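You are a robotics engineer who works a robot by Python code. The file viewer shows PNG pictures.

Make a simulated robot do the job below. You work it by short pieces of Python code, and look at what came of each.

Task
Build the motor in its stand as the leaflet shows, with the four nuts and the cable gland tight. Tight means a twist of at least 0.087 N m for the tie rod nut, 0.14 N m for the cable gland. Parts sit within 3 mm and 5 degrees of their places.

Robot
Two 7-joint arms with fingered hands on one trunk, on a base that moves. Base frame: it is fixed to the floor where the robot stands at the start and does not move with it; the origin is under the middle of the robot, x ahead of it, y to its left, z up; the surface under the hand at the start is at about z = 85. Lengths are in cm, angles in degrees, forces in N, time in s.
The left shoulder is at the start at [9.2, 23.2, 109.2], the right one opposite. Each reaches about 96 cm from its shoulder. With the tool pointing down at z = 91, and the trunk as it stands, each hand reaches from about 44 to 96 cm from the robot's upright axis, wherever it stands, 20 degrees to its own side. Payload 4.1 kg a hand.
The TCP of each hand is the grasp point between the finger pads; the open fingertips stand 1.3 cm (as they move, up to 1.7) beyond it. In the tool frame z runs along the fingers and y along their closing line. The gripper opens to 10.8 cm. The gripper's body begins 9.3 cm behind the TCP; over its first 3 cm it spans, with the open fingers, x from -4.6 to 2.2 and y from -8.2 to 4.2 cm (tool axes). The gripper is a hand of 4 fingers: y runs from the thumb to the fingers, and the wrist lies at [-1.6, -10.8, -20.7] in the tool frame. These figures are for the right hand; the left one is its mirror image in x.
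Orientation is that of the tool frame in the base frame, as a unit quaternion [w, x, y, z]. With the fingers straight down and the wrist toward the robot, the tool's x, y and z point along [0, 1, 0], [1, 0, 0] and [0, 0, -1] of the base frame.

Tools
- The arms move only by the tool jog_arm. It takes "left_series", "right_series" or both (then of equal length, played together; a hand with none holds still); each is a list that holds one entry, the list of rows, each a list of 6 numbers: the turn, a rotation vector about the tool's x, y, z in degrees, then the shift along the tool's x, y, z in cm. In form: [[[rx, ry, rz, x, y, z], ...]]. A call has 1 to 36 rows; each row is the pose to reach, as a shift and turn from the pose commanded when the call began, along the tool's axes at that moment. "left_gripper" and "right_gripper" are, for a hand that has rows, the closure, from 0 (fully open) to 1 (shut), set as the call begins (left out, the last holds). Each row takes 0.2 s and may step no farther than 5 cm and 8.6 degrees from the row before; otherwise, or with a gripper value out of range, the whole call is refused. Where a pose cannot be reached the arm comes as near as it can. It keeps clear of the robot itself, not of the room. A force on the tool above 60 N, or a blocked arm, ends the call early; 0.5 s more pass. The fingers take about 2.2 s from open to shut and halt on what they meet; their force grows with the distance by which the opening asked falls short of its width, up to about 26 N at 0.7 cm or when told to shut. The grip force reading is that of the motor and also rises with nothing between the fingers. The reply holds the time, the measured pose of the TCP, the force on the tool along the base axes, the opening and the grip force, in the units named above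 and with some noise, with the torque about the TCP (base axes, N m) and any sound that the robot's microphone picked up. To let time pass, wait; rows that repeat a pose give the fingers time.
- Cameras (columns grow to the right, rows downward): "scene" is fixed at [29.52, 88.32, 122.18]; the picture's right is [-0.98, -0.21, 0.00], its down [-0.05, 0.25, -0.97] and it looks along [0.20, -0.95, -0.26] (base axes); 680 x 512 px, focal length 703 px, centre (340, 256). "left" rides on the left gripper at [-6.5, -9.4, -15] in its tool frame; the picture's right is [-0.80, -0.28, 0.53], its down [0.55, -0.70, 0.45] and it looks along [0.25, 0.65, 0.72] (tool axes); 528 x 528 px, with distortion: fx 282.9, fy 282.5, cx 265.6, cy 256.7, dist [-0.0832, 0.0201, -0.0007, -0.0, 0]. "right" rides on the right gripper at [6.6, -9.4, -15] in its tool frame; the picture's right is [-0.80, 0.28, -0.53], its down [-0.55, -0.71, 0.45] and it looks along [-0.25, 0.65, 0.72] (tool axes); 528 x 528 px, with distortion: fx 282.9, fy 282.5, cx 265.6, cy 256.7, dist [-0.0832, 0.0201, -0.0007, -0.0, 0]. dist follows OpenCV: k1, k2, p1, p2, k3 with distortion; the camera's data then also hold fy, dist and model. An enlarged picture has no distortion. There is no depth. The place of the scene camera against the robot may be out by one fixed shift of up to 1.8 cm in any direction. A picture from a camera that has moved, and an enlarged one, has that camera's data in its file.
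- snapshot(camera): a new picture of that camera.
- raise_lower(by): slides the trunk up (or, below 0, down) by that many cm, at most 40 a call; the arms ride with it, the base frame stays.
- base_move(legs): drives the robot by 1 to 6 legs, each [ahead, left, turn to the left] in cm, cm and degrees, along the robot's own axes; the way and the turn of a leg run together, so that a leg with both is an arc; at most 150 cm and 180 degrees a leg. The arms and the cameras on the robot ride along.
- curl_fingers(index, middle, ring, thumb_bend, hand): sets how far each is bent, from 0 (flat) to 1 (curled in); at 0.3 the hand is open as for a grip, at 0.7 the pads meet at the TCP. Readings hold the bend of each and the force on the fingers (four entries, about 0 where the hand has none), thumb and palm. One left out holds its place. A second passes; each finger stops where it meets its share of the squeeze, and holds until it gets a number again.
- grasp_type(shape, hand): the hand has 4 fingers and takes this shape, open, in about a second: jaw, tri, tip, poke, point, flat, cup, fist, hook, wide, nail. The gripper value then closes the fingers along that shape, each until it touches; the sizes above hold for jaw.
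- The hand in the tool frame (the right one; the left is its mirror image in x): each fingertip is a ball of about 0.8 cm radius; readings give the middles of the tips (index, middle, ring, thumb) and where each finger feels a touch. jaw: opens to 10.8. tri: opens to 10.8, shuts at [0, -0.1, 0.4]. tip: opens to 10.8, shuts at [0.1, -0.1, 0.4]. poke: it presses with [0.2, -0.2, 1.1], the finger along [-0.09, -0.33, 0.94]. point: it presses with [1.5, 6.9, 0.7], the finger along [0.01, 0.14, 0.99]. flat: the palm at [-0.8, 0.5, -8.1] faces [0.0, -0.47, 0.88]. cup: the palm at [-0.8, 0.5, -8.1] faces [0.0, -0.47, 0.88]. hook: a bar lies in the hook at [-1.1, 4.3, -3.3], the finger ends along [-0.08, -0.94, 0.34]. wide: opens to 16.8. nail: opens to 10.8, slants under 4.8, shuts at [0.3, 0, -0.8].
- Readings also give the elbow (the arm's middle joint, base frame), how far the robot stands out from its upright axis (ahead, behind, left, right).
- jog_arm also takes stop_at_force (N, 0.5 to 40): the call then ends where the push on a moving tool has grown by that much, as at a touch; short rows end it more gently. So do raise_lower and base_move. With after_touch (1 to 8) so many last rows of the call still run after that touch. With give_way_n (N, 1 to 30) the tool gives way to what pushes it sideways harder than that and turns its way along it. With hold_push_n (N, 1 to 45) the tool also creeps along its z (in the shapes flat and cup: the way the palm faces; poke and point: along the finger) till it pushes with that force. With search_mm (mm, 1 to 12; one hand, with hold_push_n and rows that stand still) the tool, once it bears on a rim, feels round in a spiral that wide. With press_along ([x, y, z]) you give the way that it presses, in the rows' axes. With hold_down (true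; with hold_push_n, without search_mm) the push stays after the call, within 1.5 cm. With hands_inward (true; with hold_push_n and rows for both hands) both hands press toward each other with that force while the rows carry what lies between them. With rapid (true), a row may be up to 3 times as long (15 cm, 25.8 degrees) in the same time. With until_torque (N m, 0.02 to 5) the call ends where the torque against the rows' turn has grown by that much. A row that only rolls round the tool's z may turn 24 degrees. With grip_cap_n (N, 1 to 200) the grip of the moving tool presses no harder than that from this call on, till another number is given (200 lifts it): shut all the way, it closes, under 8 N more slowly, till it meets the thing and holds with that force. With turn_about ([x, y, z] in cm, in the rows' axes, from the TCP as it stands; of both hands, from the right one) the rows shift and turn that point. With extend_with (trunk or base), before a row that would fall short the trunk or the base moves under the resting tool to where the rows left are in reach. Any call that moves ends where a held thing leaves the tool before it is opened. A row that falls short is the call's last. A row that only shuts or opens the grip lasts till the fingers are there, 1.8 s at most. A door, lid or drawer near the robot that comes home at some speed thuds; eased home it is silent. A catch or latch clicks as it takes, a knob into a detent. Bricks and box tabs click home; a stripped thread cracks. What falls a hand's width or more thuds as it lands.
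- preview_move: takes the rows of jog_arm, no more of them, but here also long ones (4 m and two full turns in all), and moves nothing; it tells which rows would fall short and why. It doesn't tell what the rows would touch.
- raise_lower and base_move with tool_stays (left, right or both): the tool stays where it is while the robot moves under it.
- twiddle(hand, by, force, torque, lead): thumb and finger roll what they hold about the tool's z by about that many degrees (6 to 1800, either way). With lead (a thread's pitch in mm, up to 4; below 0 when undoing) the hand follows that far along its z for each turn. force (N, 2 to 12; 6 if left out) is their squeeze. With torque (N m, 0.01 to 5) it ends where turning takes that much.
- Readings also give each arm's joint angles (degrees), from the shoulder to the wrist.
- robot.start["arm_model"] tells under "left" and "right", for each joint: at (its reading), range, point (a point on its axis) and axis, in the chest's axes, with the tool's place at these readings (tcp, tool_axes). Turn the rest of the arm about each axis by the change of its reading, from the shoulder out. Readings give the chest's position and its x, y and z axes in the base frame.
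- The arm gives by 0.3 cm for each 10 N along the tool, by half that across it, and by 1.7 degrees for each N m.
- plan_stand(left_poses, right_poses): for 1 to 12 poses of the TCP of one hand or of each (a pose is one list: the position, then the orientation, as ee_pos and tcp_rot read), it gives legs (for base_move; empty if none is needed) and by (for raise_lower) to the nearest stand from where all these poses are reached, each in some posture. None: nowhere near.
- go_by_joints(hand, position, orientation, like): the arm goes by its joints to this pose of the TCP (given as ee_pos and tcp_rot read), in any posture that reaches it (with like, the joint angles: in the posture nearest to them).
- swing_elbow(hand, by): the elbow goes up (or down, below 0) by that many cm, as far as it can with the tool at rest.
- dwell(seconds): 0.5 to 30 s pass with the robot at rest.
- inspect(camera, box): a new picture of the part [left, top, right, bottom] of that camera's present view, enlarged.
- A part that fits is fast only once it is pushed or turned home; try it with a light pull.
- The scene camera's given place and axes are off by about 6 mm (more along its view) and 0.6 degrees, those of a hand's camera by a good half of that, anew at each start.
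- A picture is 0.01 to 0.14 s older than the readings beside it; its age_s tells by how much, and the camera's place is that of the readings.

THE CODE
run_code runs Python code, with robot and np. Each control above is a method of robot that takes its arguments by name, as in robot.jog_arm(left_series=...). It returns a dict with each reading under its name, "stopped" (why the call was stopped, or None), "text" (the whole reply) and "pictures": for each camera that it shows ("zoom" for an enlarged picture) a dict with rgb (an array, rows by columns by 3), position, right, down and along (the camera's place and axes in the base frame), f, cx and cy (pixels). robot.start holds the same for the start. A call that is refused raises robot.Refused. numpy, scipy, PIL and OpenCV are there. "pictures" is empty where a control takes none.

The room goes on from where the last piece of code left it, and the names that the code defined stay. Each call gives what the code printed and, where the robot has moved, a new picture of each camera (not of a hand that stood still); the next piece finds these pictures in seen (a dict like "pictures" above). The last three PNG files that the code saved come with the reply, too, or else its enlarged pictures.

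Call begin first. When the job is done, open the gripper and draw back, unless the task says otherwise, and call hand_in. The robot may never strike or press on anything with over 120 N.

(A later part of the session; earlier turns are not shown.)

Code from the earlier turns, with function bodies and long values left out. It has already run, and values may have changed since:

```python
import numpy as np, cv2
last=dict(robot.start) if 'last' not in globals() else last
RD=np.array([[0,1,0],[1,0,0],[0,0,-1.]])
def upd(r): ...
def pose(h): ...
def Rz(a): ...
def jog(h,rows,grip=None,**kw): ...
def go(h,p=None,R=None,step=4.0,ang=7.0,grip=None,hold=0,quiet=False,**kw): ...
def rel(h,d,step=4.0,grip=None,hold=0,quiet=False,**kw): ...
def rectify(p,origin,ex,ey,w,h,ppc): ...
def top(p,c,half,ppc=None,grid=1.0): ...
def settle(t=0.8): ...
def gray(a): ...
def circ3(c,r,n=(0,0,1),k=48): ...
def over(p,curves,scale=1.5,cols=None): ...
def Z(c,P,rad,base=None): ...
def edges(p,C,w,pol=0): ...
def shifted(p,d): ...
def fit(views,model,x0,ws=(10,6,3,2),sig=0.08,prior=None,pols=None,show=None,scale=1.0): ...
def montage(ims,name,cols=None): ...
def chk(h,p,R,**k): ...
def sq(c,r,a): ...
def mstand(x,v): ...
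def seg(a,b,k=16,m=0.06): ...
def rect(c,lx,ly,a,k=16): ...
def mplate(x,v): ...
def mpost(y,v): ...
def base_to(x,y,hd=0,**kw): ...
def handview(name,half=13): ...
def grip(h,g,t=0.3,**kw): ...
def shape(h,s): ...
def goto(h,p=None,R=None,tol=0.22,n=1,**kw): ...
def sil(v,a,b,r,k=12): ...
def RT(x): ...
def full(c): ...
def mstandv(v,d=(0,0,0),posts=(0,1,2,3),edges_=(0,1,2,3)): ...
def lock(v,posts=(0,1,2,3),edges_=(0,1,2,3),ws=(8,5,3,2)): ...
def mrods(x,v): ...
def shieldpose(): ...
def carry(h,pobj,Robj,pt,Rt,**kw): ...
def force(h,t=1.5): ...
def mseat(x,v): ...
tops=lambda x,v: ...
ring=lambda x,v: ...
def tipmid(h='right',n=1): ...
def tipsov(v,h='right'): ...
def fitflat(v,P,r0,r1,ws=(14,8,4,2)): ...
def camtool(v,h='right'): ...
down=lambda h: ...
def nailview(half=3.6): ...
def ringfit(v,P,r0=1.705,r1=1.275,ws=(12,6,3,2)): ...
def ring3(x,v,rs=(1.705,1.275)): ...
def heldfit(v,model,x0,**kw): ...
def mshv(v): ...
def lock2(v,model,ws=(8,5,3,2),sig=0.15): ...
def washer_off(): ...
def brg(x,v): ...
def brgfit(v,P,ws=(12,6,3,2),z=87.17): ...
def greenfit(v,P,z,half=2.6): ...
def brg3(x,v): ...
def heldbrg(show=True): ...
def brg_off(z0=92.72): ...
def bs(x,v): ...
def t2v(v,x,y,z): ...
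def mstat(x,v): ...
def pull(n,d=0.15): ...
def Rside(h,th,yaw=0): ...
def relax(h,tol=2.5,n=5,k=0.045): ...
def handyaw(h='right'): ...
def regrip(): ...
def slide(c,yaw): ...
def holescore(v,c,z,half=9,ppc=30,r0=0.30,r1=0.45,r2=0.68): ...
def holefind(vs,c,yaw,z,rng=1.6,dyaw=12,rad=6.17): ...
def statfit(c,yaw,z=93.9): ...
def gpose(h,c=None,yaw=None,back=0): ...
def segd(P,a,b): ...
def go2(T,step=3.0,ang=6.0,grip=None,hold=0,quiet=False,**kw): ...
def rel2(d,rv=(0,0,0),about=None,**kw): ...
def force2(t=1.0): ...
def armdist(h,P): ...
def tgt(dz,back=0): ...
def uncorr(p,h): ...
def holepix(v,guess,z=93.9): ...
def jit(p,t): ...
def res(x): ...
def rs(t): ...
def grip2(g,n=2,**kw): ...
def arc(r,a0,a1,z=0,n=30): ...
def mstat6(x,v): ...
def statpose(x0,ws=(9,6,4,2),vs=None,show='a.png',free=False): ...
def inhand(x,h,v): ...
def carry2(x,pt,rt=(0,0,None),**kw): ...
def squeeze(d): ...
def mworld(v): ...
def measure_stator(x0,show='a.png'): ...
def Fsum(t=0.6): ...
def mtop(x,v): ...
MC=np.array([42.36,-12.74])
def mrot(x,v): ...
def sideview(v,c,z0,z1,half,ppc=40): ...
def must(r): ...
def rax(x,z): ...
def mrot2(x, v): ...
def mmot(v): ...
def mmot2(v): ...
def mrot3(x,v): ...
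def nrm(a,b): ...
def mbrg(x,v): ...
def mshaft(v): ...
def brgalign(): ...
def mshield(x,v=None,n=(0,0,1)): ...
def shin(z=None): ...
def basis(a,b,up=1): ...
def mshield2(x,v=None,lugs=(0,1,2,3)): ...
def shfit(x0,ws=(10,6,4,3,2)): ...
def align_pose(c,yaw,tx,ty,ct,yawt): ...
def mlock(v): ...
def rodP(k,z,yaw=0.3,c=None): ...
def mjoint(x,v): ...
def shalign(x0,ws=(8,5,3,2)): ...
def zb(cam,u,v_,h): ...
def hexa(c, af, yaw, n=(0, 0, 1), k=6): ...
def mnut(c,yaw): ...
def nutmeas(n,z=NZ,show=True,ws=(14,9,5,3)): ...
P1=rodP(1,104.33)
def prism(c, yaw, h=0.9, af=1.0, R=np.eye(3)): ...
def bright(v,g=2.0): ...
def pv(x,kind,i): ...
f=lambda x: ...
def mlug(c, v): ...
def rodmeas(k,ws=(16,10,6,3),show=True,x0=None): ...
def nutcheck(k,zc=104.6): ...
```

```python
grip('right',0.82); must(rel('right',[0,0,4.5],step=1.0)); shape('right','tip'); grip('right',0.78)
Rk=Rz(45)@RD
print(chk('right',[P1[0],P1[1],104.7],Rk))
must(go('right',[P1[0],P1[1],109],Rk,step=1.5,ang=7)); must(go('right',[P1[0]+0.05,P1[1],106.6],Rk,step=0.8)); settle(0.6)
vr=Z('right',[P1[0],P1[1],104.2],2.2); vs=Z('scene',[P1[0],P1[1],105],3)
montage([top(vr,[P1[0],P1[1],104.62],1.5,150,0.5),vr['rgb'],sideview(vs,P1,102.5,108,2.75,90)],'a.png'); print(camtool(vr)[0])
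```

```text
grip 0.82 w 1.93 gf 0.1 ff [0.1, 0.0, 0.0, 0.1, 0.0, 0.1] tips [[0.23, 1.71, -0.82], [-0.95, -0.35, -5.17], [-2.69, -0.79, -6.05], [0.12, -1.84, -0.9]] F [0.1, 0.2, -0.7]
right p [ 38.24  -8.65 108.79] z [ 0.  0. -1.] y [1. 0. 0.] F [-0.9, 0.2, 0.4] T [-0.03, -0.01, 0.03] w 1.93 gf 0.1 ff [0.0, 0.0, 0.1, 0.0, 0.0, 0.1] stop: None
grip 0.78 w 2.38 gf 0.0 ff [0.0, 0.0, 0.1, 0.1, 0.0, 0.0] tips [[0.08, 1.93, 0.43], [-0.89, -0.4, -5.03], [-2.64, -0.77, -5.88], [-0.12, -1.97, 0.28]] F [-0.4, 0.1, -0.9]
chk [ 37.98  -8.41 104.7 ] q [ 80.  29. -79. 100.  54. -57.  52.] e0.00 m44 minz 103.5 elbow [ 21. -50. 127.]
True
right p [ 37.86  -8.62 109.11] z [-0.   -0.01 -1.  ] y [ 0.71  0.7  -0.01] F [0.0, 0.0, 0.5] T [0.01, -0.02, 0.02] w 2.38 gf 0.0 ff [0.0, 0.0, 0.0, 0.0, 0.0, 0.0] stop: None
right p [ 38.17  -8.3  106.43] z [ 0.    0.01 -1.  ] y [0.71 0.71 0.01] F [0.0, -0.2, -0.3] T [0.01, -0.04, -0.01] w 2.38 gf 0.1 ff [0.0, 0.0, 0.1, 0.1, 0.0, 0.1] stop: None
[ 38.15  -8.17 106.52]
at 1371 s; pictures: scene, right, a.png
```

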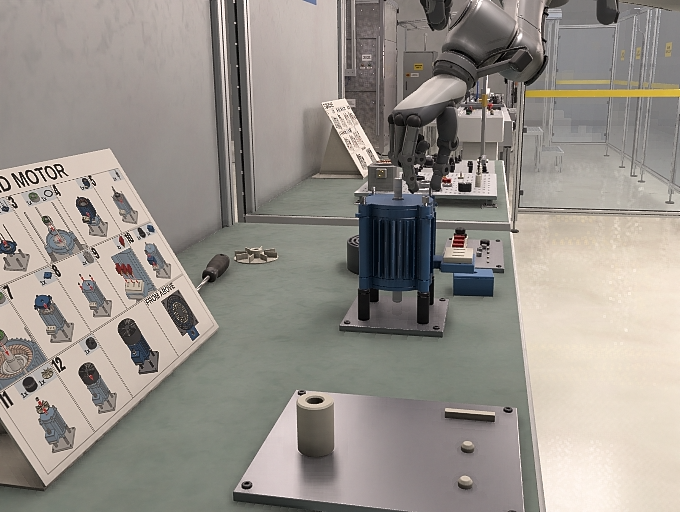

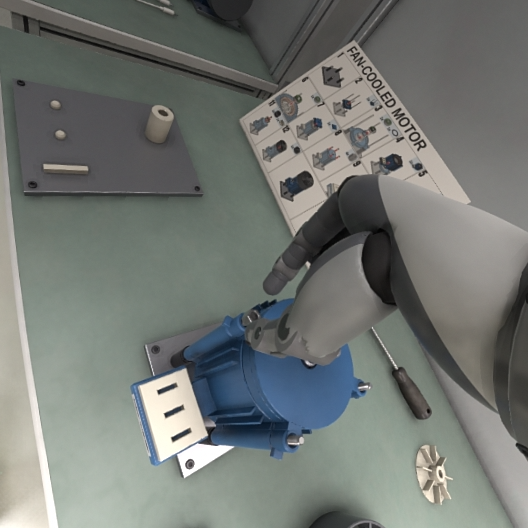

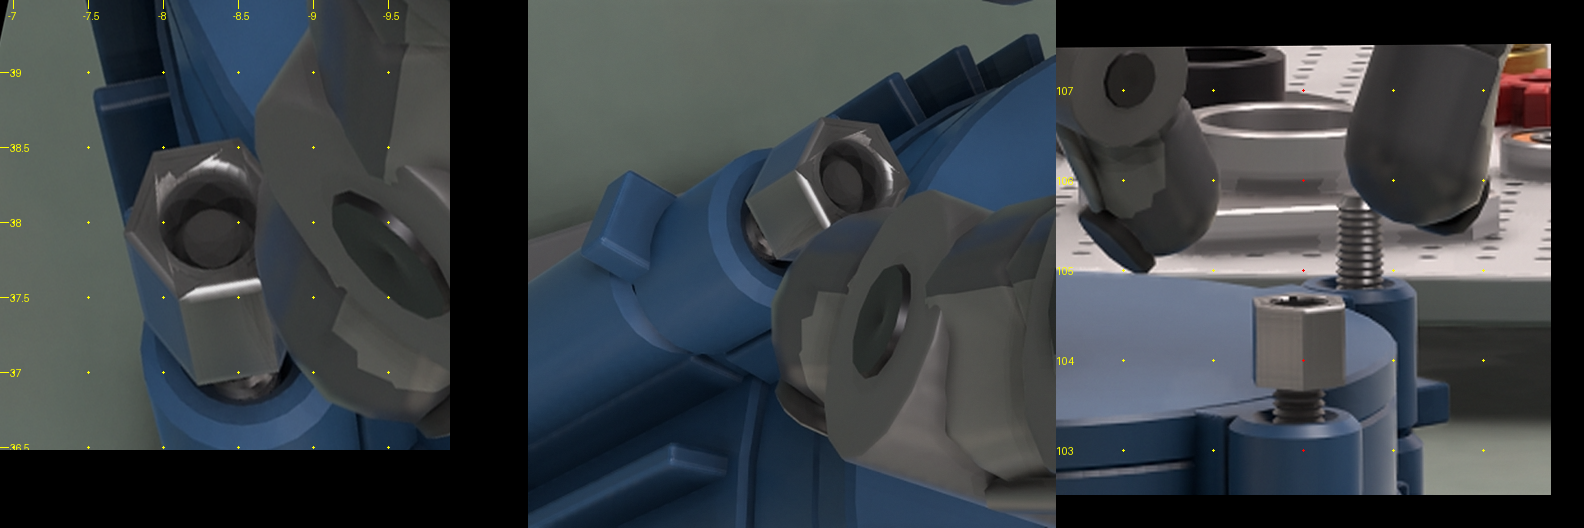

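```python
must(rel('right',[-0.14,-0.15,-1.75],step=0.3,stop_at_force=2.5)); settle(0.5)
def nutside(k,name='a.png',extra=None):
    P=rodP(k,104.2); vs=Z('scene',P,2.2); vr=Z('right',P,2.2)
    return [sideview(vs,P,102.2,106.2,2.0,130),vr['rgb']]
i1=nutside(1)
r=upd(robot.twiddle(hand='right',by=360,force=5,lead=1.25,torque=0.06)); print(r['text'])
i2=nutside(1)
montage(i1+i2,'a.png',2)
```

```text
right p [ 37.89  -8.51 104.81] z [ 0.    0.01 -1.  ] y [0.71 0.71 0.01] F [0.3, 0.2, -0.1] T [-0.02, -0.02, 0.03] w 2.38 gf 0.0 ff [0.0, 0.0, 0.0, 0.0, 0.1, 0.1] stop: None
clock: 1408.5
left_ee_pos: [27.07, 24.55, 125.7]
left_tcp_rot: [0.003, 0.705, 0.71, 0.001]
left_wrist_force: [0.3, 0.3, -0.4]
left_mean force: [0.05, 0.13, 0.15]
left_torque: [0.0, 0.01, -0.02]
left_gripper_width: 12.32
left_grip_force: 0.1
left_shape: wide
left_bend: [0.27, 0.26, 0.26, 0.11]
left_finger forces: [0.0, 0.0, 0.0, 0.1, 0.0, 0.1]
left_fingertips: [[-0.81, 6.89, 0.01], [0.96, 6.88, 0.05], [2.71, 6.9, -0.41], [0.79, -6.77, -0.25]]
left_joint angles: [47.4, 110.5, -33.7, 127.8, 88.6, -60.4, 44.9]
left_elbow: [-15.93, 38.94, 143.32]
right_ee_pos: [38.24, -8.57, 104.72]
right_tcp_rot: [-0.006, 0.795, 0.606, -0.001]
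right_wrist_force: [-0.6, -1.0, 0.0]
right_mean force: [-0.34, -0.37, 0.23]
right_torque: [0.01, 0.0, -0.03]
right_gripper_width: 1.56
right_grip_force: 0.1
right_shape: tip
right_bend: [0.64, 0.95, 0.97, 0.64]
right_finger forces: [0.1, 0.0, 0.0, 0.0, 0.0, 0.0]
right_fingertips: [[0.12, 1.52, 0.5], [-0.85, -0.51, -5.43], [-2.68, -0.7, -6.3], [0.07, -1.74, 0.2]]
right_joint angles: [85.0, 16.5, -81.2, 95.0, 49.9, -95.0, 111.3]
right_elbow: [21.47, -41.34, 126.72]
trunk travel left (down, up): [-79.9, 14.1]
robot x, y, heading: [-25.61, -20.54, -0.2]
stands out: [68.7, 28.9, 68.3, 30.5]
chest position: [-25.46, -20.43, 128.85]
chest axes: [[1.0, -0.0005, -0.0036], [0.0005, 1.0, -0.0023], [0.0036, 0.0023, 1.0]]
fingers rolled: 360.0
strokes: 5
at 1409 s; pictures: scene, right, a.png
```

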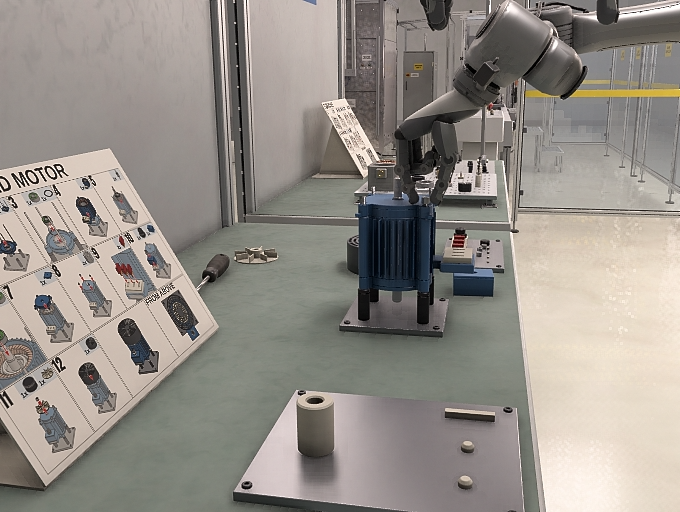

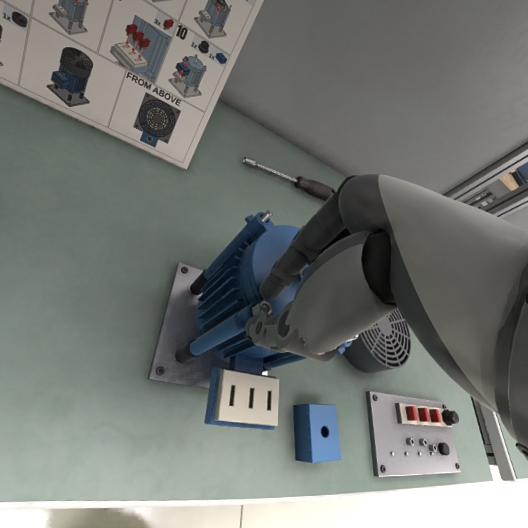

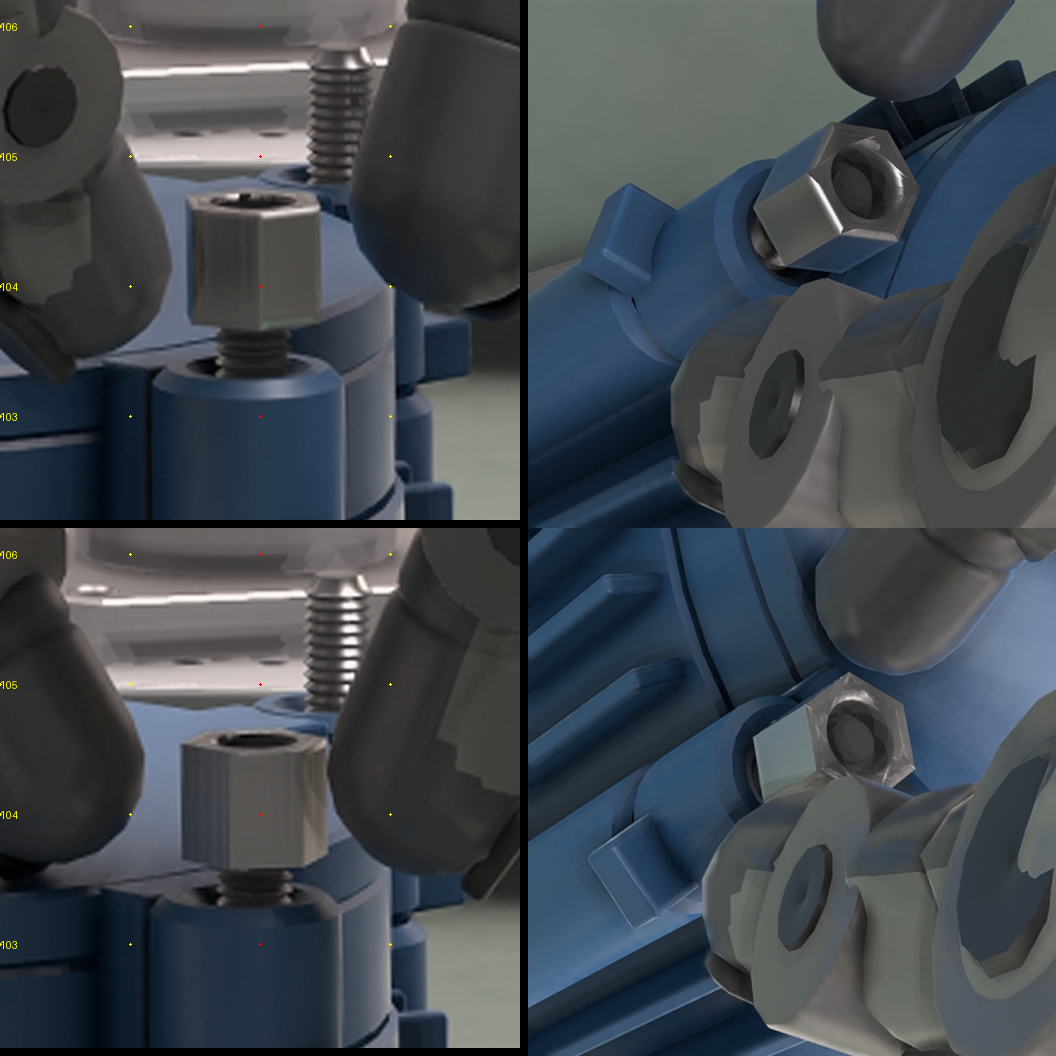

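```python
def yawof(R=None):
    R=pose('right')[1] if R is None else R; return np.degrees(np.arctan2(R[1,1],R[0,1]))
def hexmeas(c,z,af=0.98,hole=0.325,rad=1.6,show=False,rng=0.45):
    """template search of a hexagon's top face in the right camera; returns x,y,flat yaw"""
    import cv2
    vr=Z('right',[c[0],c[1],z],rad*1.3)
    half,ppc=rad,int(110/rad); im=rectify(vr,np.array([c[0]+half,c[1]+half,z]),[0,-1,0],[-1,0,0],2*half,2*half,ppc).astype(np.float32)
    im=cv2.GaussianBlur(np.log(im+12),(0,0),1.0); gx=cv2.Sobel(im,-1,1,0)/8; gy=cv2.Sobel(im,-1,0,1)/8
    best=(-1,)
    m=int(rng*ppc); c0=half*ppc
    def score(pts,nr):
        S=np.zeros((2*m+1,2*m+1),np.float32)
        for (px,py),(nx,ny) in zip(pts,nr):
            u=int(round(c0-py*ppc)); w=int(round(c0-px*ppc))
            g=gx[w-m:w+m+1,u-m:u+m+1]*(-ny)+gy[w-m:w+m+1,u-m:u+m+1]*(-nx)
            S+=np.minimum(np.sqrt((g**2).sum(2)),0.08)
        return S
    A=np.radians(np.arange(0,360,12)); S0=score([(hole*np.cos(a),hole*np.sin(a)) for a in A],[(np.cos(a),np.sin(a)) for a in A]) if hole else 0
    for yaw in np.arange(0,60,2.):
        pts=[];nr=[]
        for k in range(6):
            a=np.radians(yaw+60*k); n=np.array([np.cos(a),np.sin(a)]); t=np.array([-n[1],n[0]])
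            for s in np.linspace(-0.25,0.25,8)*af: pts.append(n*af/2+t*s); nr.append(n)
        S=score(pts,nr)+S0; i,j=np.unravel_index(np.argmax(S),S.shape)
        if S[i,j]>best[0]: best=(S[i,j],c[0]-(i-m)/ppc,c[1]-(j-m)/ppc,yaw)
    x=np.array(best[1:]); pc,Rc=camtool(vr); t=Rc.T@(np.r_[x[:2],z]-pc)
    print('hex',x,'score %.2f'%best[0],'in tool',t,'yaw %.1f'%yawof(Rc))
    hexmeas.im=over(vr,([circ3(np.r_[x[:2],z],hole)] if hole else [])+hexa(np.r_[x[:2],z],af,x[2]),1.0)
    return x,t,Rc
grip('right',0.8); must(rel('right',[0,0,0.5],step=0.5))
must(go('right',[P1[0],P1[1],105.2],Rz(75)@RD,step=0.5,ang=8)); settle(0.5)
x,t,Rc=hexmeas(P1,104.55)
montage([hexmeas.im]+nutside(1)[:1],'a.png')
```

```text
grip 0.8 w 2.2 gf 0.1 ff [0.5, 0.1, 0.0, 0.1, 0.0, 0.1] tips [[-0.04, 1.82, 0.39], [-0.95, -0.44, -5.11], [-2.63, -0.82, -6.03], [-0.07, -2.02, 0.39]] F [-0.5, -0.9, 0.8]
right p [ 38.03  -8.65 105.13] z [-0.01  0.01 -1.  ] y [ 0.96 -0.27 -0.01] F [-0.8, 0.6, 0.3] T [-0.01, 0.0, 0.01] w 2.2 gf 0.1 ff [0.0, 0.1, 0.0, 0.1, 0.0, 0.1] stop: None
right p [ 38.03  -8.41 105.37] z [ 0. -0. -1.] y [0.26 0.97 0.  ] F [-0.3, 0.5, -0.5] T [0.0, 0.02, 0.04] w 2.2 gf 0.0 ff [0.1, 0.0, 0.0, 0.0, 0.0, 0.0] stop: None
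hex [37.86 -8.39 46.  ] score 6.18 in tool [ 0.18 -0.14  0.66] yaw 75.1
at 1414 s; pictures: scene, right, a.png
```

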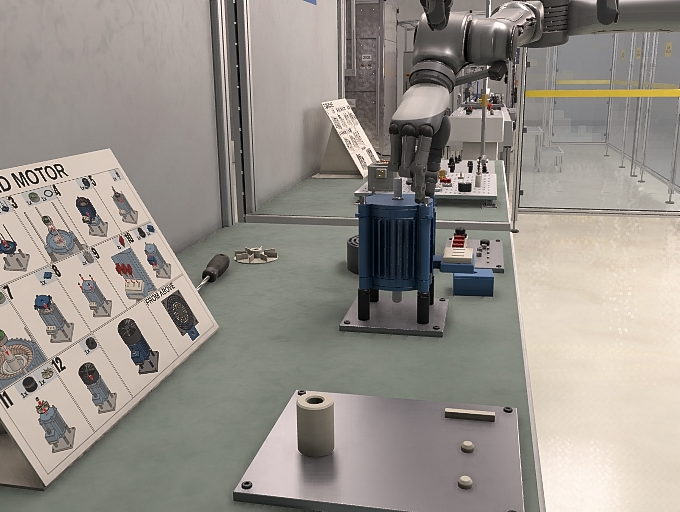

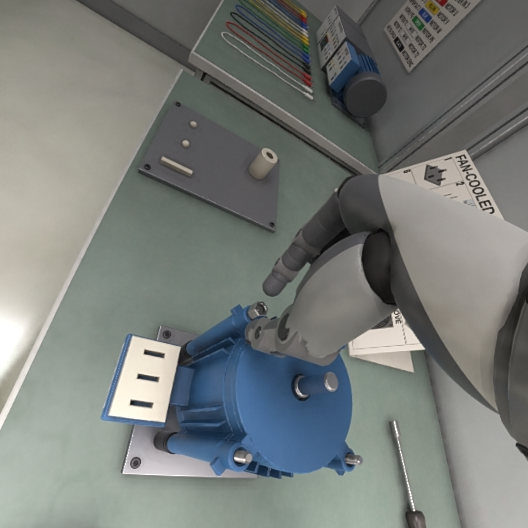

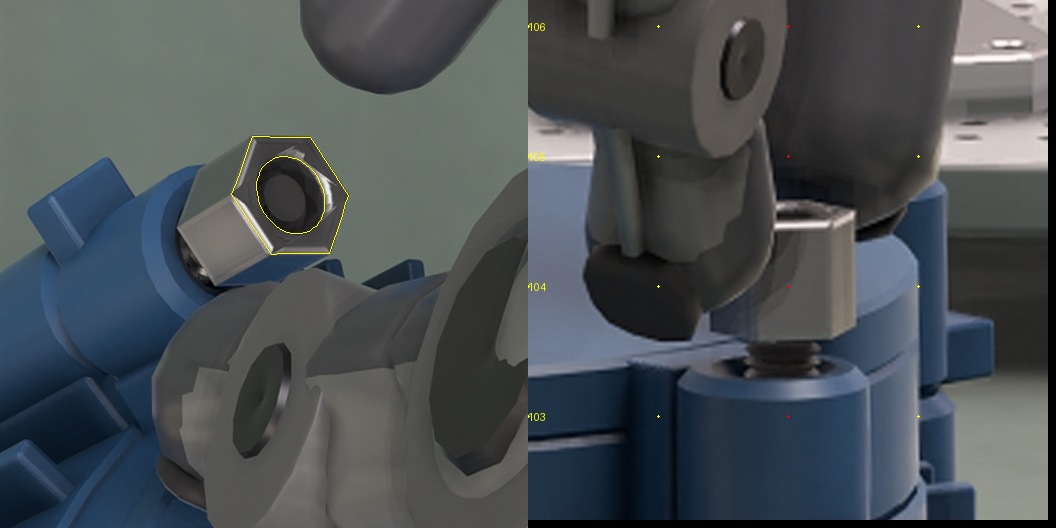

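```python
PT=np.array([0.02,-0.05,0.4])
def turn(deg,dz=0.0,step=10,**kw):
    n=max(1,int(np.ceil(abs(deg)/step))); rows=[[0,0,deg*(i+1)/n,0,0,dz*(i+1)/n] for i in range(n)]
    return jog('right',rows,turn_about=[float(a) for a in PT],**kw)
def tq(n=4):
    T=[];F=[]
    for i in range(n):
        r=settle(0.5); T.append(r['right_torque']); F.append(r['right_mean force'])
    return np.mean(T,0),np.mean(F,0)
def stroke(deg=60,cap=8,ut=0.06,pitch=0.10,op=0.83,back=None,step=10,meas=0):
    r=jog('right',[[0]*6]*5,grip=1.0,grip_cap_n=cap); y0=yawof()
    s='w %.2f ff %s touch %s F %s |'%(r['right_gripper_width'],[r['right_finger forces'][i] for i in (0,4)],[r['right_touch'][i] for i in (0,3)],r['right_wrist_force'])
    r=turn(deg,pitch*deg/360,step=step,**({'until_torque':ut} if ut else {})); y1=yawof(); st=r['stopped']
    s+=' yaw %.1f->%.1f T %s w %.2f F %s'%(y0,y1,r['right_torque'],r['right_gripper_width'],r['right_wrist_force'])
    if meas: s+=' Tmean %s F %s'%tq(meas)
    print(s,'STOP: '+st[:90] if st else '')
    r=jog('right',[[0]*6]*3,grip=op)
    if back is None: back=y0-y1
    if not st and back: turn(-deg if back==y0-y1 else -back,0,step=20)
    return st,y0,y1
d=Rc@np.r_[t[:2]-PT[:2],0]; p=pose('right')[0]
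must(rel('right',[d[0],d[1],0],step=0.3)); must(turn(75-46,0,step=15)); p=pose('right')[0]; must(rel('right',[0,0,104.72-p[2]],step=0.2,stop_at_force=2.5)); settle(0.5)
x,t,Rc=hexmeas(P1,104.55)
stroke(31,back=60)
for i in range(3):
    st,_,_=stroke()
    if st: break
x,t,Rc=hexmeas(P1,104.5)
montage([hexmeas.im]+nutside(1)[:1],'a.png')
```

```text
right p [ 37.96  -8.48 105.25] z [ 0. -0. -1.] y [ 0.26  0.97 -0.  ] F [-0.1, -0.2, 0.5] T [0.02, 0.01, 0.0] w 2.2 gf 0.0 ff [0.0, 0.0, 0.0, 0.0, 0.1, 0.1] stop: None
right p [ 37.89  -8.48 104.86] z [ 0.01  0.   -1.  ] y [0.7  0.72 0.01] F [0.8, 0.2, 0.3] T [0.01, -0.01, -0.03] w 2.19 gf 0.1 ff [0.1, 0.0, 0.0, 0.1, 0.1, 0.0] stop: None
hex [38.08 -8.33 46.  ] score 6.21 in tool [-0.06  0.08  0.36] yaw 46.0
w 0.41 ff [9.1, 6.8] touch [[0.04, 0.45, 0.46], [0.05, -0.61, 0.29]] F [1.5, 1.2, 1.6] | yaw 46.0->15.1 T [-0.02, -0.05, 0.04] w 0.47 F [3.0, 1.0, 1.8] 
w 0.91 ff [7.7, 6.0] touch [[0.1, 0.54, 0.35], [0.18, -0.54, 0.14]] F [1.2, 1.1, 0.1] | yaw 75.2->15.1 T [0.02, 0.01, -0.01] w 0.98 F [1.8, 2.0, 0.5] 
w 0.72 ff [8.0, 5.8] touch [[0.17, 0.47, 0.34], [0.14, -0.55, 0.32]] F [0.6, 0.8, -0.2] | yaw 75.1->14.9 T [0.04, 0.0, 0.03] w 0.64 F [1.5, 2.0, -0.4] 
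w 0.78 ff [7.4, 6.3] touch [[0.02, 0.52, 0.38], [0.11, -0.47, 0.34]] F [1.4, 0.7, 0.9] | yaw 75.2->15.0 T [0.02, -0.02, 0.03] w 0.78 F [1.6, -0.2, 1.0] 
hex [37.95 -8.17 20.  ] score 6.08 in tool [-0.11 -0.02  0.23] yaw 75.2
at 1444 s; pictures: scene, right, a.png
```

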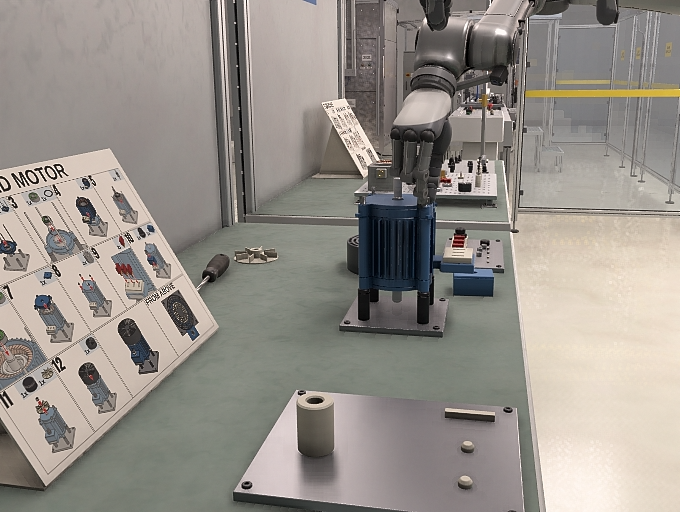

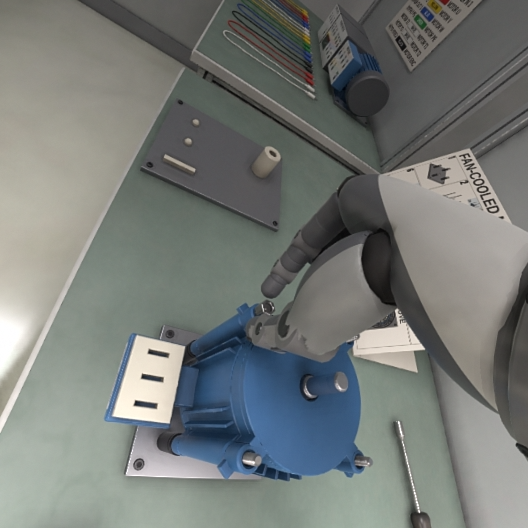

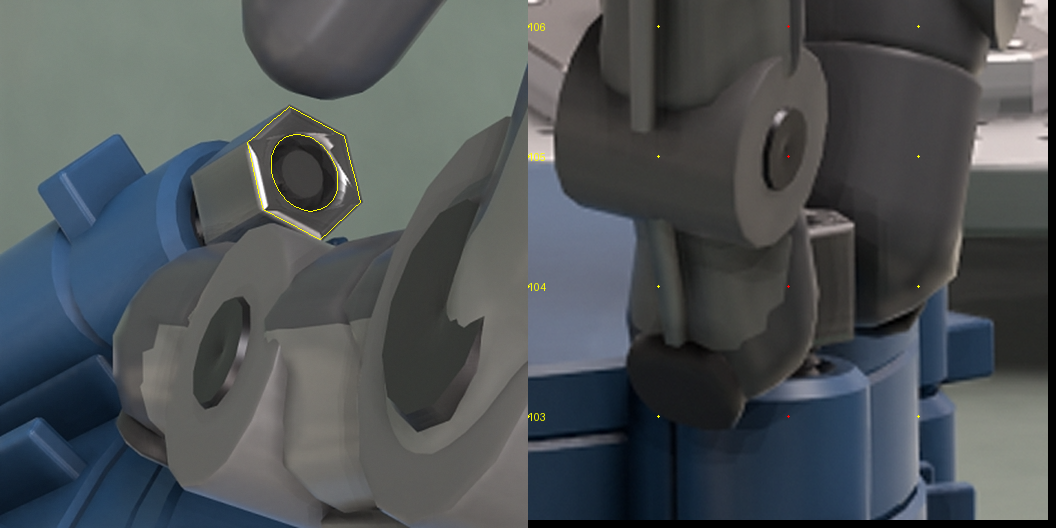

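```python
def recentre(P,z,yaw0=None,tol=0.08):
    x,t,Rc=hexmeas(P,z); e=t[:2]-PT[:2]
    if np.linalg.norm(e)>tol:
        d=Rc@np.r_[e*0.7,0]; rel('right',[d[0],d[1],0],step=0.3,quiet=True)
    dy=((x[2]-yawof(Rc)+30)%60)-30
    if abs(dy)>3: turn(-dy,0)
    return x,t
zt=104.48; st=None
for j in range(4):
    recentre(P1,zt)
    for i in range(3):
        st,y0,y1=stroke(60,ut=0.06); zt-=0.0167
        if st: break
    if st: break
    y=yawof()
print(pose('right')[0],yawof())
montage(nutside(1),'a.png')
```

```text
hex [37.95 -8.16 22.  ] score 6.00 in tool [-0.11 -0.01  0.25] yaw 75.2
w 0.68 ff [6.7, 7.1] touch [[0.25, 0.44, 0.41], [-0.05, -0.54, 0.26]] F [0.7, -0.1, 0.7] | yaw 81.6->21.8 T [0.01, -0.03, 0.0] w 0.66 F [2.2, -3.0, 0.2] 
w 0.45 ff [7.4, 7.2] touch [[0.12, 0.38, 0.51], [0.09, -0.66, 0.22]] F [1.0, 0.1, 0.3] | yaw 81.6->21.8 T [0.03, -0.05, -0.02] w 0.46 F [2.4, 1.9, 0.7] 
w 0.27 ff [5.8, 3.9] touch [[0.08, 0.44, 0.47], [0.1, -0.49, 0.38]] F [0.9, 2.0, -0.2] | yaw 81.7->21.9 T [-0.01, -0.05, 0.01] w 0.50 F [1.4, -1.1, -0.8] 
hex [37.89 -8.27 28.  ] score 6.08 in tool [0.09 0.06 0.22] yaw 82.0
w 0.68 ff [6.8, 7.2] touch [[0.1, 0.39, 0.44], [0.03, -0.6, 0.29]] F [1.6, 0.3, 0.6] | yaw 87.8->28.0 T [0.01, -0.01, 0.01] w 0.52 F [1.4, -2.4, -0.2] 
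w 0.55 ff [6.9, 7.3] touch [[0.09, 0.24, 0.57], [0.08, -0.72, 0.3]] F [0.4, -0.6, -0.7] | yaw 87.7->27.6 T [0.0, -0.04, 0.06] w 0.52 F [1.1, 1.4, -0.2] 
w 0.67 ff [6.9, 7.9] touch [[0.16, 0.46, 0.5], [0.11, -0.63, 0.26]] F [1.0, -0.9, -0.3] | yaw 87.8->27.7 T [-0.01, -0.01, -0.01] w 0.68 F [1.6, -2.0, 0.5] 
hex [37.81 -8.35 32.  ] score 5.35 in tool [ 0.01 -0.23  0.23] yaw 87.9
w 0.46 ff [8.4, 10.4] touch [[0.06, 0.37, 0.46], [-0.19, -0.77, 0.51]] F [1.4, 2.0, 3.2] | yaw 91.7->31.9 T [0.03, -0.03, 0.01] w 0.46 F [1.4, 1.8, 0.0] 
w 0.24 ff [6.3, 6.9] touch [[0.2, 0.53, 0.41], [0.03, -0.6, 0.5]] F [1.0, 0.6, 1.2] | yaw 91.6->31.7 T [0.04, -0.03, 0.0] w 0.27 F [-0.5, 2.4, 0.9] 
w 0.44 ff [8.6, 9.4] touch [[0.11, 0.5, 0.5], [-0.04, -0.71, 0.44]] F [-0.2, 0.6, 1.7] | yaw 91.8->31.6 T [0.0, -0.01, 0.0] w 0.50 F [-0.1, 1.9, 1.4] 
hex [37.89 -8.23 38.  ] score 5.47 in tool [0.03 0.   0.33] yaw 92.1
w 0.69 ff [6.9, 10.6] touch [[0.0, 0.58, 0.4], [-0.09, -0.68, 0.47]] F [1.2, -2.2, 2.2] | yaw 97.7->37.5 T [0.01, -0.03, 0.0] w 0.70 F [-0.1, 0.5, 0.5] 
w 0.67 ff [7.9, 11.0] touch [[0.12, 0.56, 0.47], [0.03, -0.79, 0.54]] F [0.5, 1.1, 2.9] | yaw 97.9->37.5 T [0.02, -0.02, 0.02] w 0.76 F [0.8, 1.2, 1.1] 
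w 0.33 ff [8.0, 13.8] touch [[0.05, 0.43, 0.49], [-0.13, -0.87, 0.78]] F [1.0, -0.6, 4.9] | yaw 97.7->37.9 T [0.05, 0.01, 0.0] w 0.33 F [-0.8, 2.6, -0.1] 
[ 38.06  -8.45 104.59] 97.79604269719067
at 1534 s; pictures: scene, right, a.png
```

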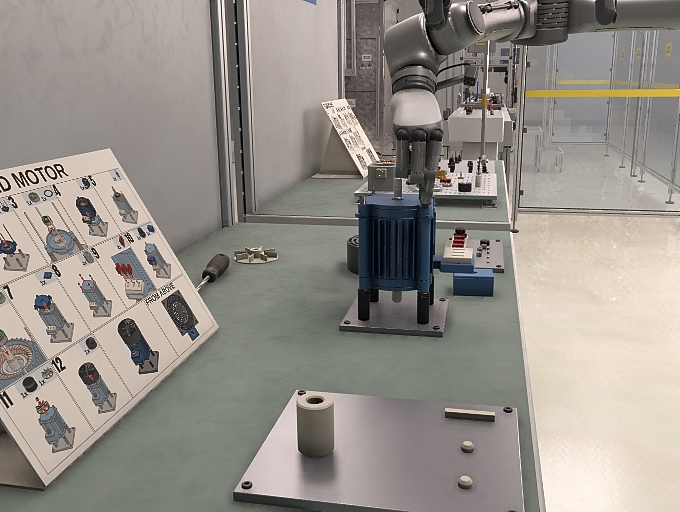

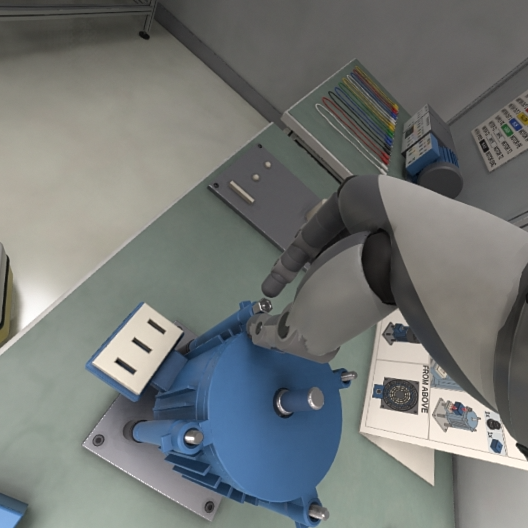

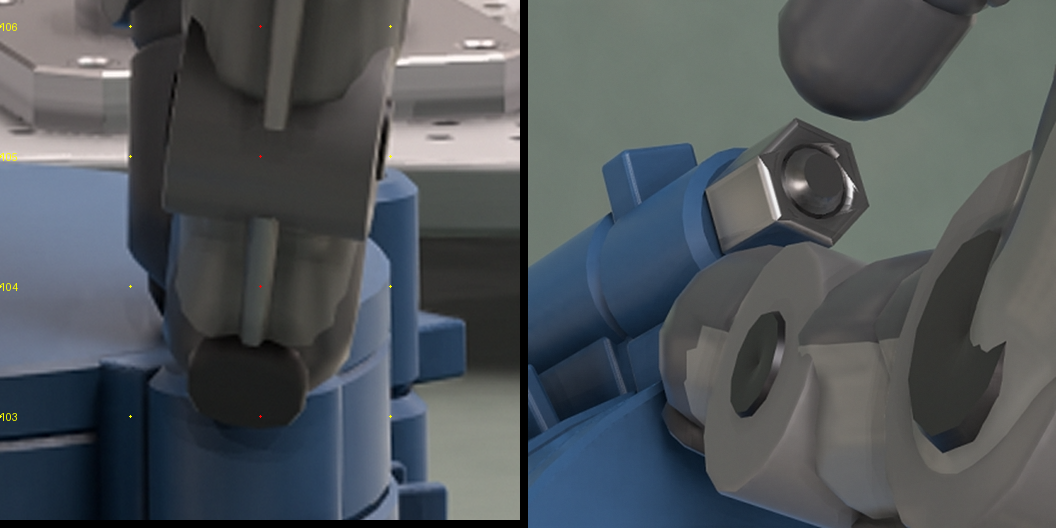

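```python
turn(58,0,step=20); settle(0.5)
x,t=recentre(P1,104.3)
montage(nutside(1),'a.png')
```

```text
hex [37.95 -8.27 46.  ] score 5.97 in tool [0.07 0.09 0.15] yaw 40.0
at 1537 s; pictures: scene, right, a.png
```

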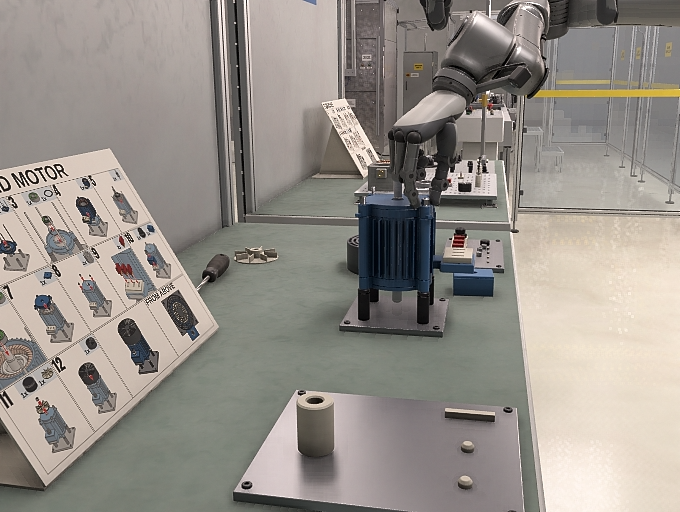

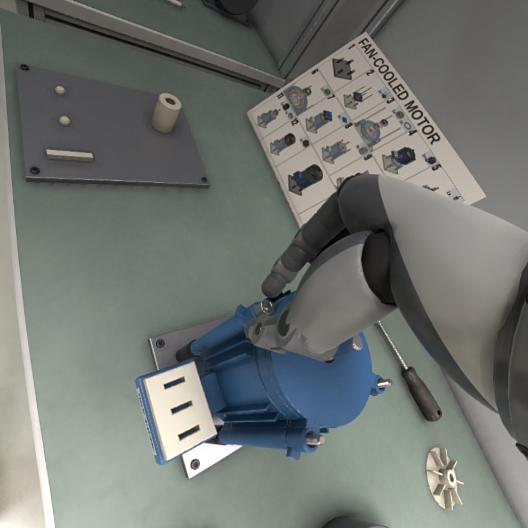

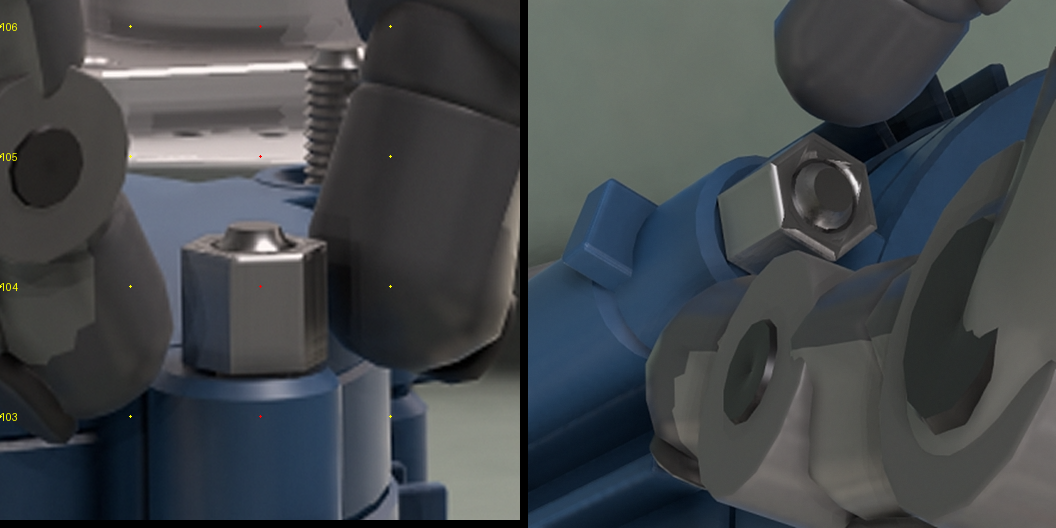

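```python
rel('right',[0,0,0.15],step=0.3); settle(0.5)
st,y0,y1=stroke(30,cap=18,ut=0.09,step=4,meas=3,back=60)
if not st:
    x,t=recentre(P1,104.3)
    st,y0,y1=stroke(60,cap=18,ut=0.09,step=4,meas=3)
print(yawof()); montage(nutside(1),'a.png')
```

```text
right p [ 38.08  -8.38 104.52] z [ 0.    0.01 -1.  ] y [0.7  0.71 0.  ] F [-0.3, -0.4, -0.4] T [0.0, -0.02, -0.03] w 1.74 gf 0.1 ff [0.0, 0.1, 0.0, 0.0, 0.0, 0.0] stop: None
w 0.60 ff [16.6, 16.2] touch [[0.15, 0.38, 0.38], [0.13, -0.61, 0.3]] F [1.1, -0.2, 1.0] | yaw 45.6->15.7 T [0.0, -0.03, -0.01] w 0.60 F [1.4, -2.1, 0.3] Tmean [-0.02 -0.02  0.02] F [ 1.48 -2.2  -0.17] 
hex [37.91 -8.32 22.  ] score 5.65 in tool [ 0.13 -0.22  0.24] yaw 76.1
w 0.77 ff [16.0, 14.3] touch [[0.17, 0.53, 0.44], [0.04, -0.54, 0.28]] F [0.3, 1.8, 0.2] | yaw 81.9->21.8 T [0.03, -0.06, 0.0] w 0.77 F [1.9, 1.2, -0.2] Tmean [ 0.   -0.01  0.  ] F [ 1.47  2.05 -0.02] 
81.6241838298322
at 1558 s; pictures: scene, right, a.png
```

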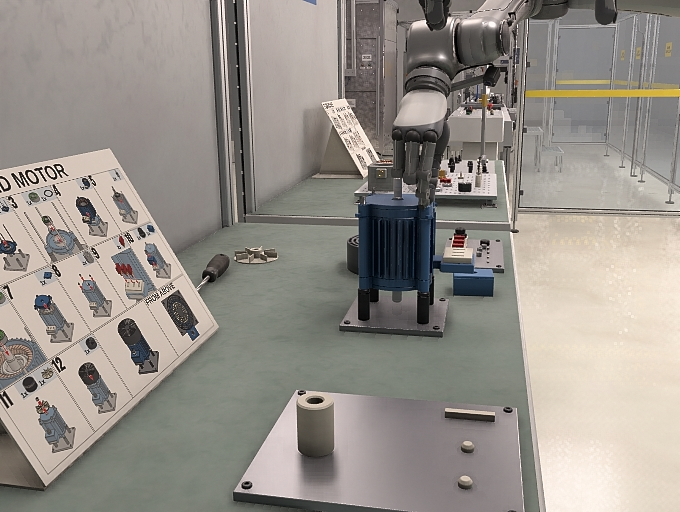

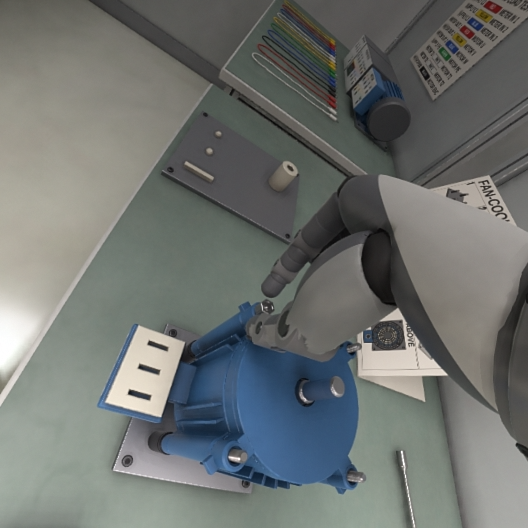

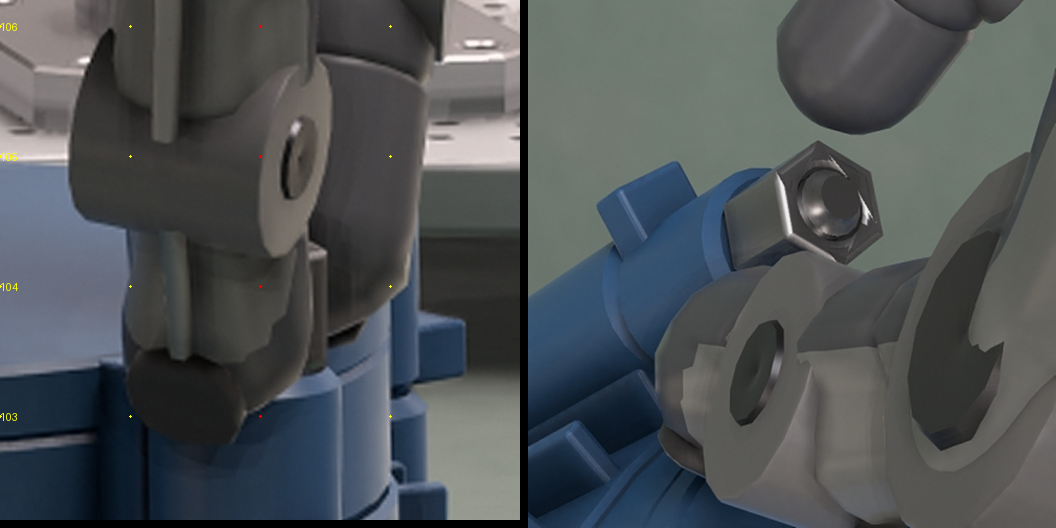

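```python
for i in range(6):
    x,t=recentre(P1,104.28); y=yawof()
    st,y0,y1=stroke(y-12,cap=18,ut=0.09,step=5,meas=2,back=63)
    if st: break
print(yawof()); montage(nutside(1),'a.png')
```

```text
hex [37.95 -8.41 24.  ] score 5.86 in tool [-0.04 -0.    0.2 ] yaw 81.6
w 0.50 ff [17.1, 15.4] touch [[0.01, 0.51, 0.38], [0.09, -0.48, 0.21]] F [0.9, 1.6, 0.7] | yaw 81.5->12.0 T [0.01, -0.03, 0.0] w 0.48 F [2.1, 2.2, 0.5] Tmean [ 0.01 -0.03  0.03] F [ 1.52  2.1  -0.07] 
hex [37.85 -8.36 14.  ] score 5.99 in tool [0.   0.07 0.36] yaw 75.2
w 0.51 ff [16.1, 15.8] touch [[0.04, 0.36, 0.37], [0.1, -0.63, 0.34]] F [1.0, 0.7, 0.9] | yaw 75.2->35.0 T [0.02, -0.03, -0.01] w 0.51 F [0.0, 0.2, 3.1] Tmean [0.01 0.   0.02] F [0.65 0.82 4.46] STOP: stopped in row 10 (right hand): the force on the tool passed its limit at 72 N (the readin
35.229882758467966
at 1576 s; hardest force stop 72 N; pictures: scene, right, a.png
```

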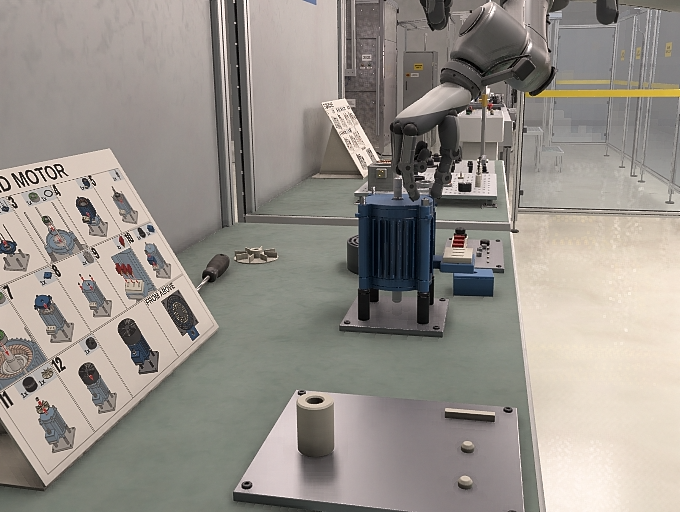

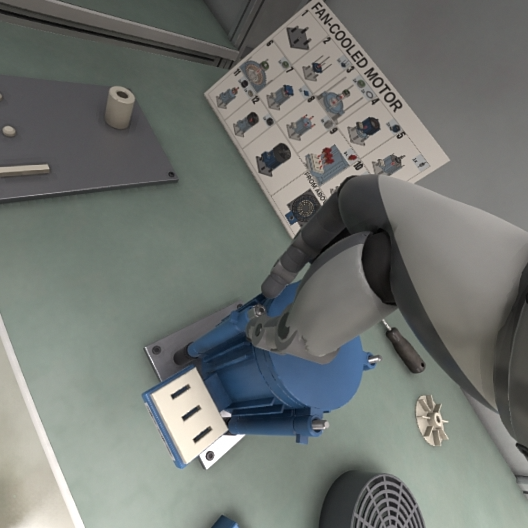

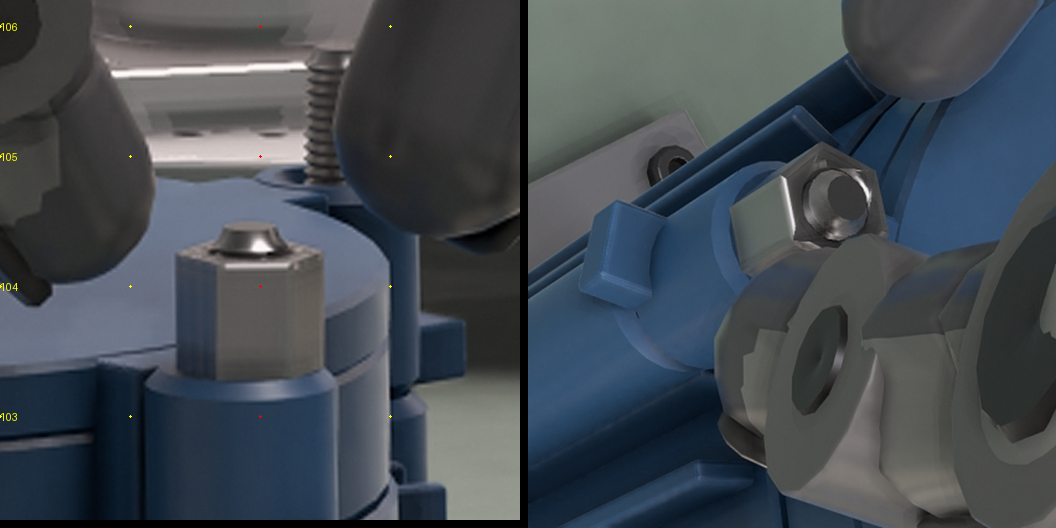

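```python
print(st)
print(last['text'] if 'text' in last else last)
vs=Z('scene',[MC[0],MC[1],97],11); v2=Z('scene',[MC[0],MC[1],112],18)
montage([sideview(vs,MC,85,108,10,36),v2['rgb']],'a.png')
x,t,Rc=hexmeas(P1,104.26)
```

```text
stopped in row 10 (right hand): the force on the tool passed its limit at 72 N (the readings are from after the stop); the commanded pose is now the measured one
clock: 1576.2
left_ee_pos: [27.17, 24.46, 125.81]
left_tcp_rot: [0.003, 0.705, 0.709, 0.001]
left_wrist_force: [1.1, 0.4, 0.3]
left_mean force: [0.12, -0.04, -0.11]
left_torque: [-0.01, -0.02, 0.0]
left_gripper_width: 12.32
left_grip_force: 0.0
left_shape: wide
left_bend: [0.27, 0.26, 0.26, 0.11]
left_finger forces: [0.0, 0.0, 0.0, 0.0, 0.0, 0.1]
left_fingertips: [[-0.81, 6.89, 0.01], [0.96, 6.88, 0.05], [2.71, 6.9, -0.41], [0.79, -6.77, -0.25]]
left_joint angles: [34.5, 110.8, -21.9, 127.5, 88.3, -59.3, 45.2]
left_elbow: [-16.19, 38.8, 143.78]
right_ee_pos: [38.0, -8.31, 105.38]
right_tcp_rot: [0.001, 0.46, 0.888, 0.003]
right_wrist_force: [-0.5, 0.3, 1.5]
right_mean force: [-0.02, -0.19, 0.31]
right_torque: [0.02, -0.03, -0.01]
right_gripper_width: 1.83
right_grip_force: 0.0
right_shape: tip
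right_bend: [0.62, 0.93, 0.95, 0.63]
right_finger forces: [0.1, 0.0, 0.1, 0.1, 0.0, 0.0]
right_fingertips: [[0.08, 1.7, 0.53], [-0.86, -0.4, -5.02], [-2.76, -0.74, -6.02], [-0.09, -1.86, 0.26]]
right_joint angles: [97.8, 29.3, -101.3, 102.4, 53.0, -46.1, 79.9]
right_elbow: [21.12, -47.37, 137.66]
right joints allow a turn about the tool's z of: [140.0, -30.0]
trunk travel left (down, up): [-80.2, 13.8]
robot x, y, heading: [-25.61, -20.54, -0.2]
stands out: [69.8, 28.9, 68.2, 33.2]
chest position: [-25.4, -20.47, 129.56]
chest axes: [[1.0, -0.0005, -0.0037], [0.0005, 1.0, -0.002], [0.0037, 0.002, 1.0]]
stops so far: 1, the hardest at 72 N
hex [37.98 -8.38 36.  ] score 5.10 in tool [ 0.01 -0.03  1.15] yaw 35.1
at 1576 s; pictures: a.png
```

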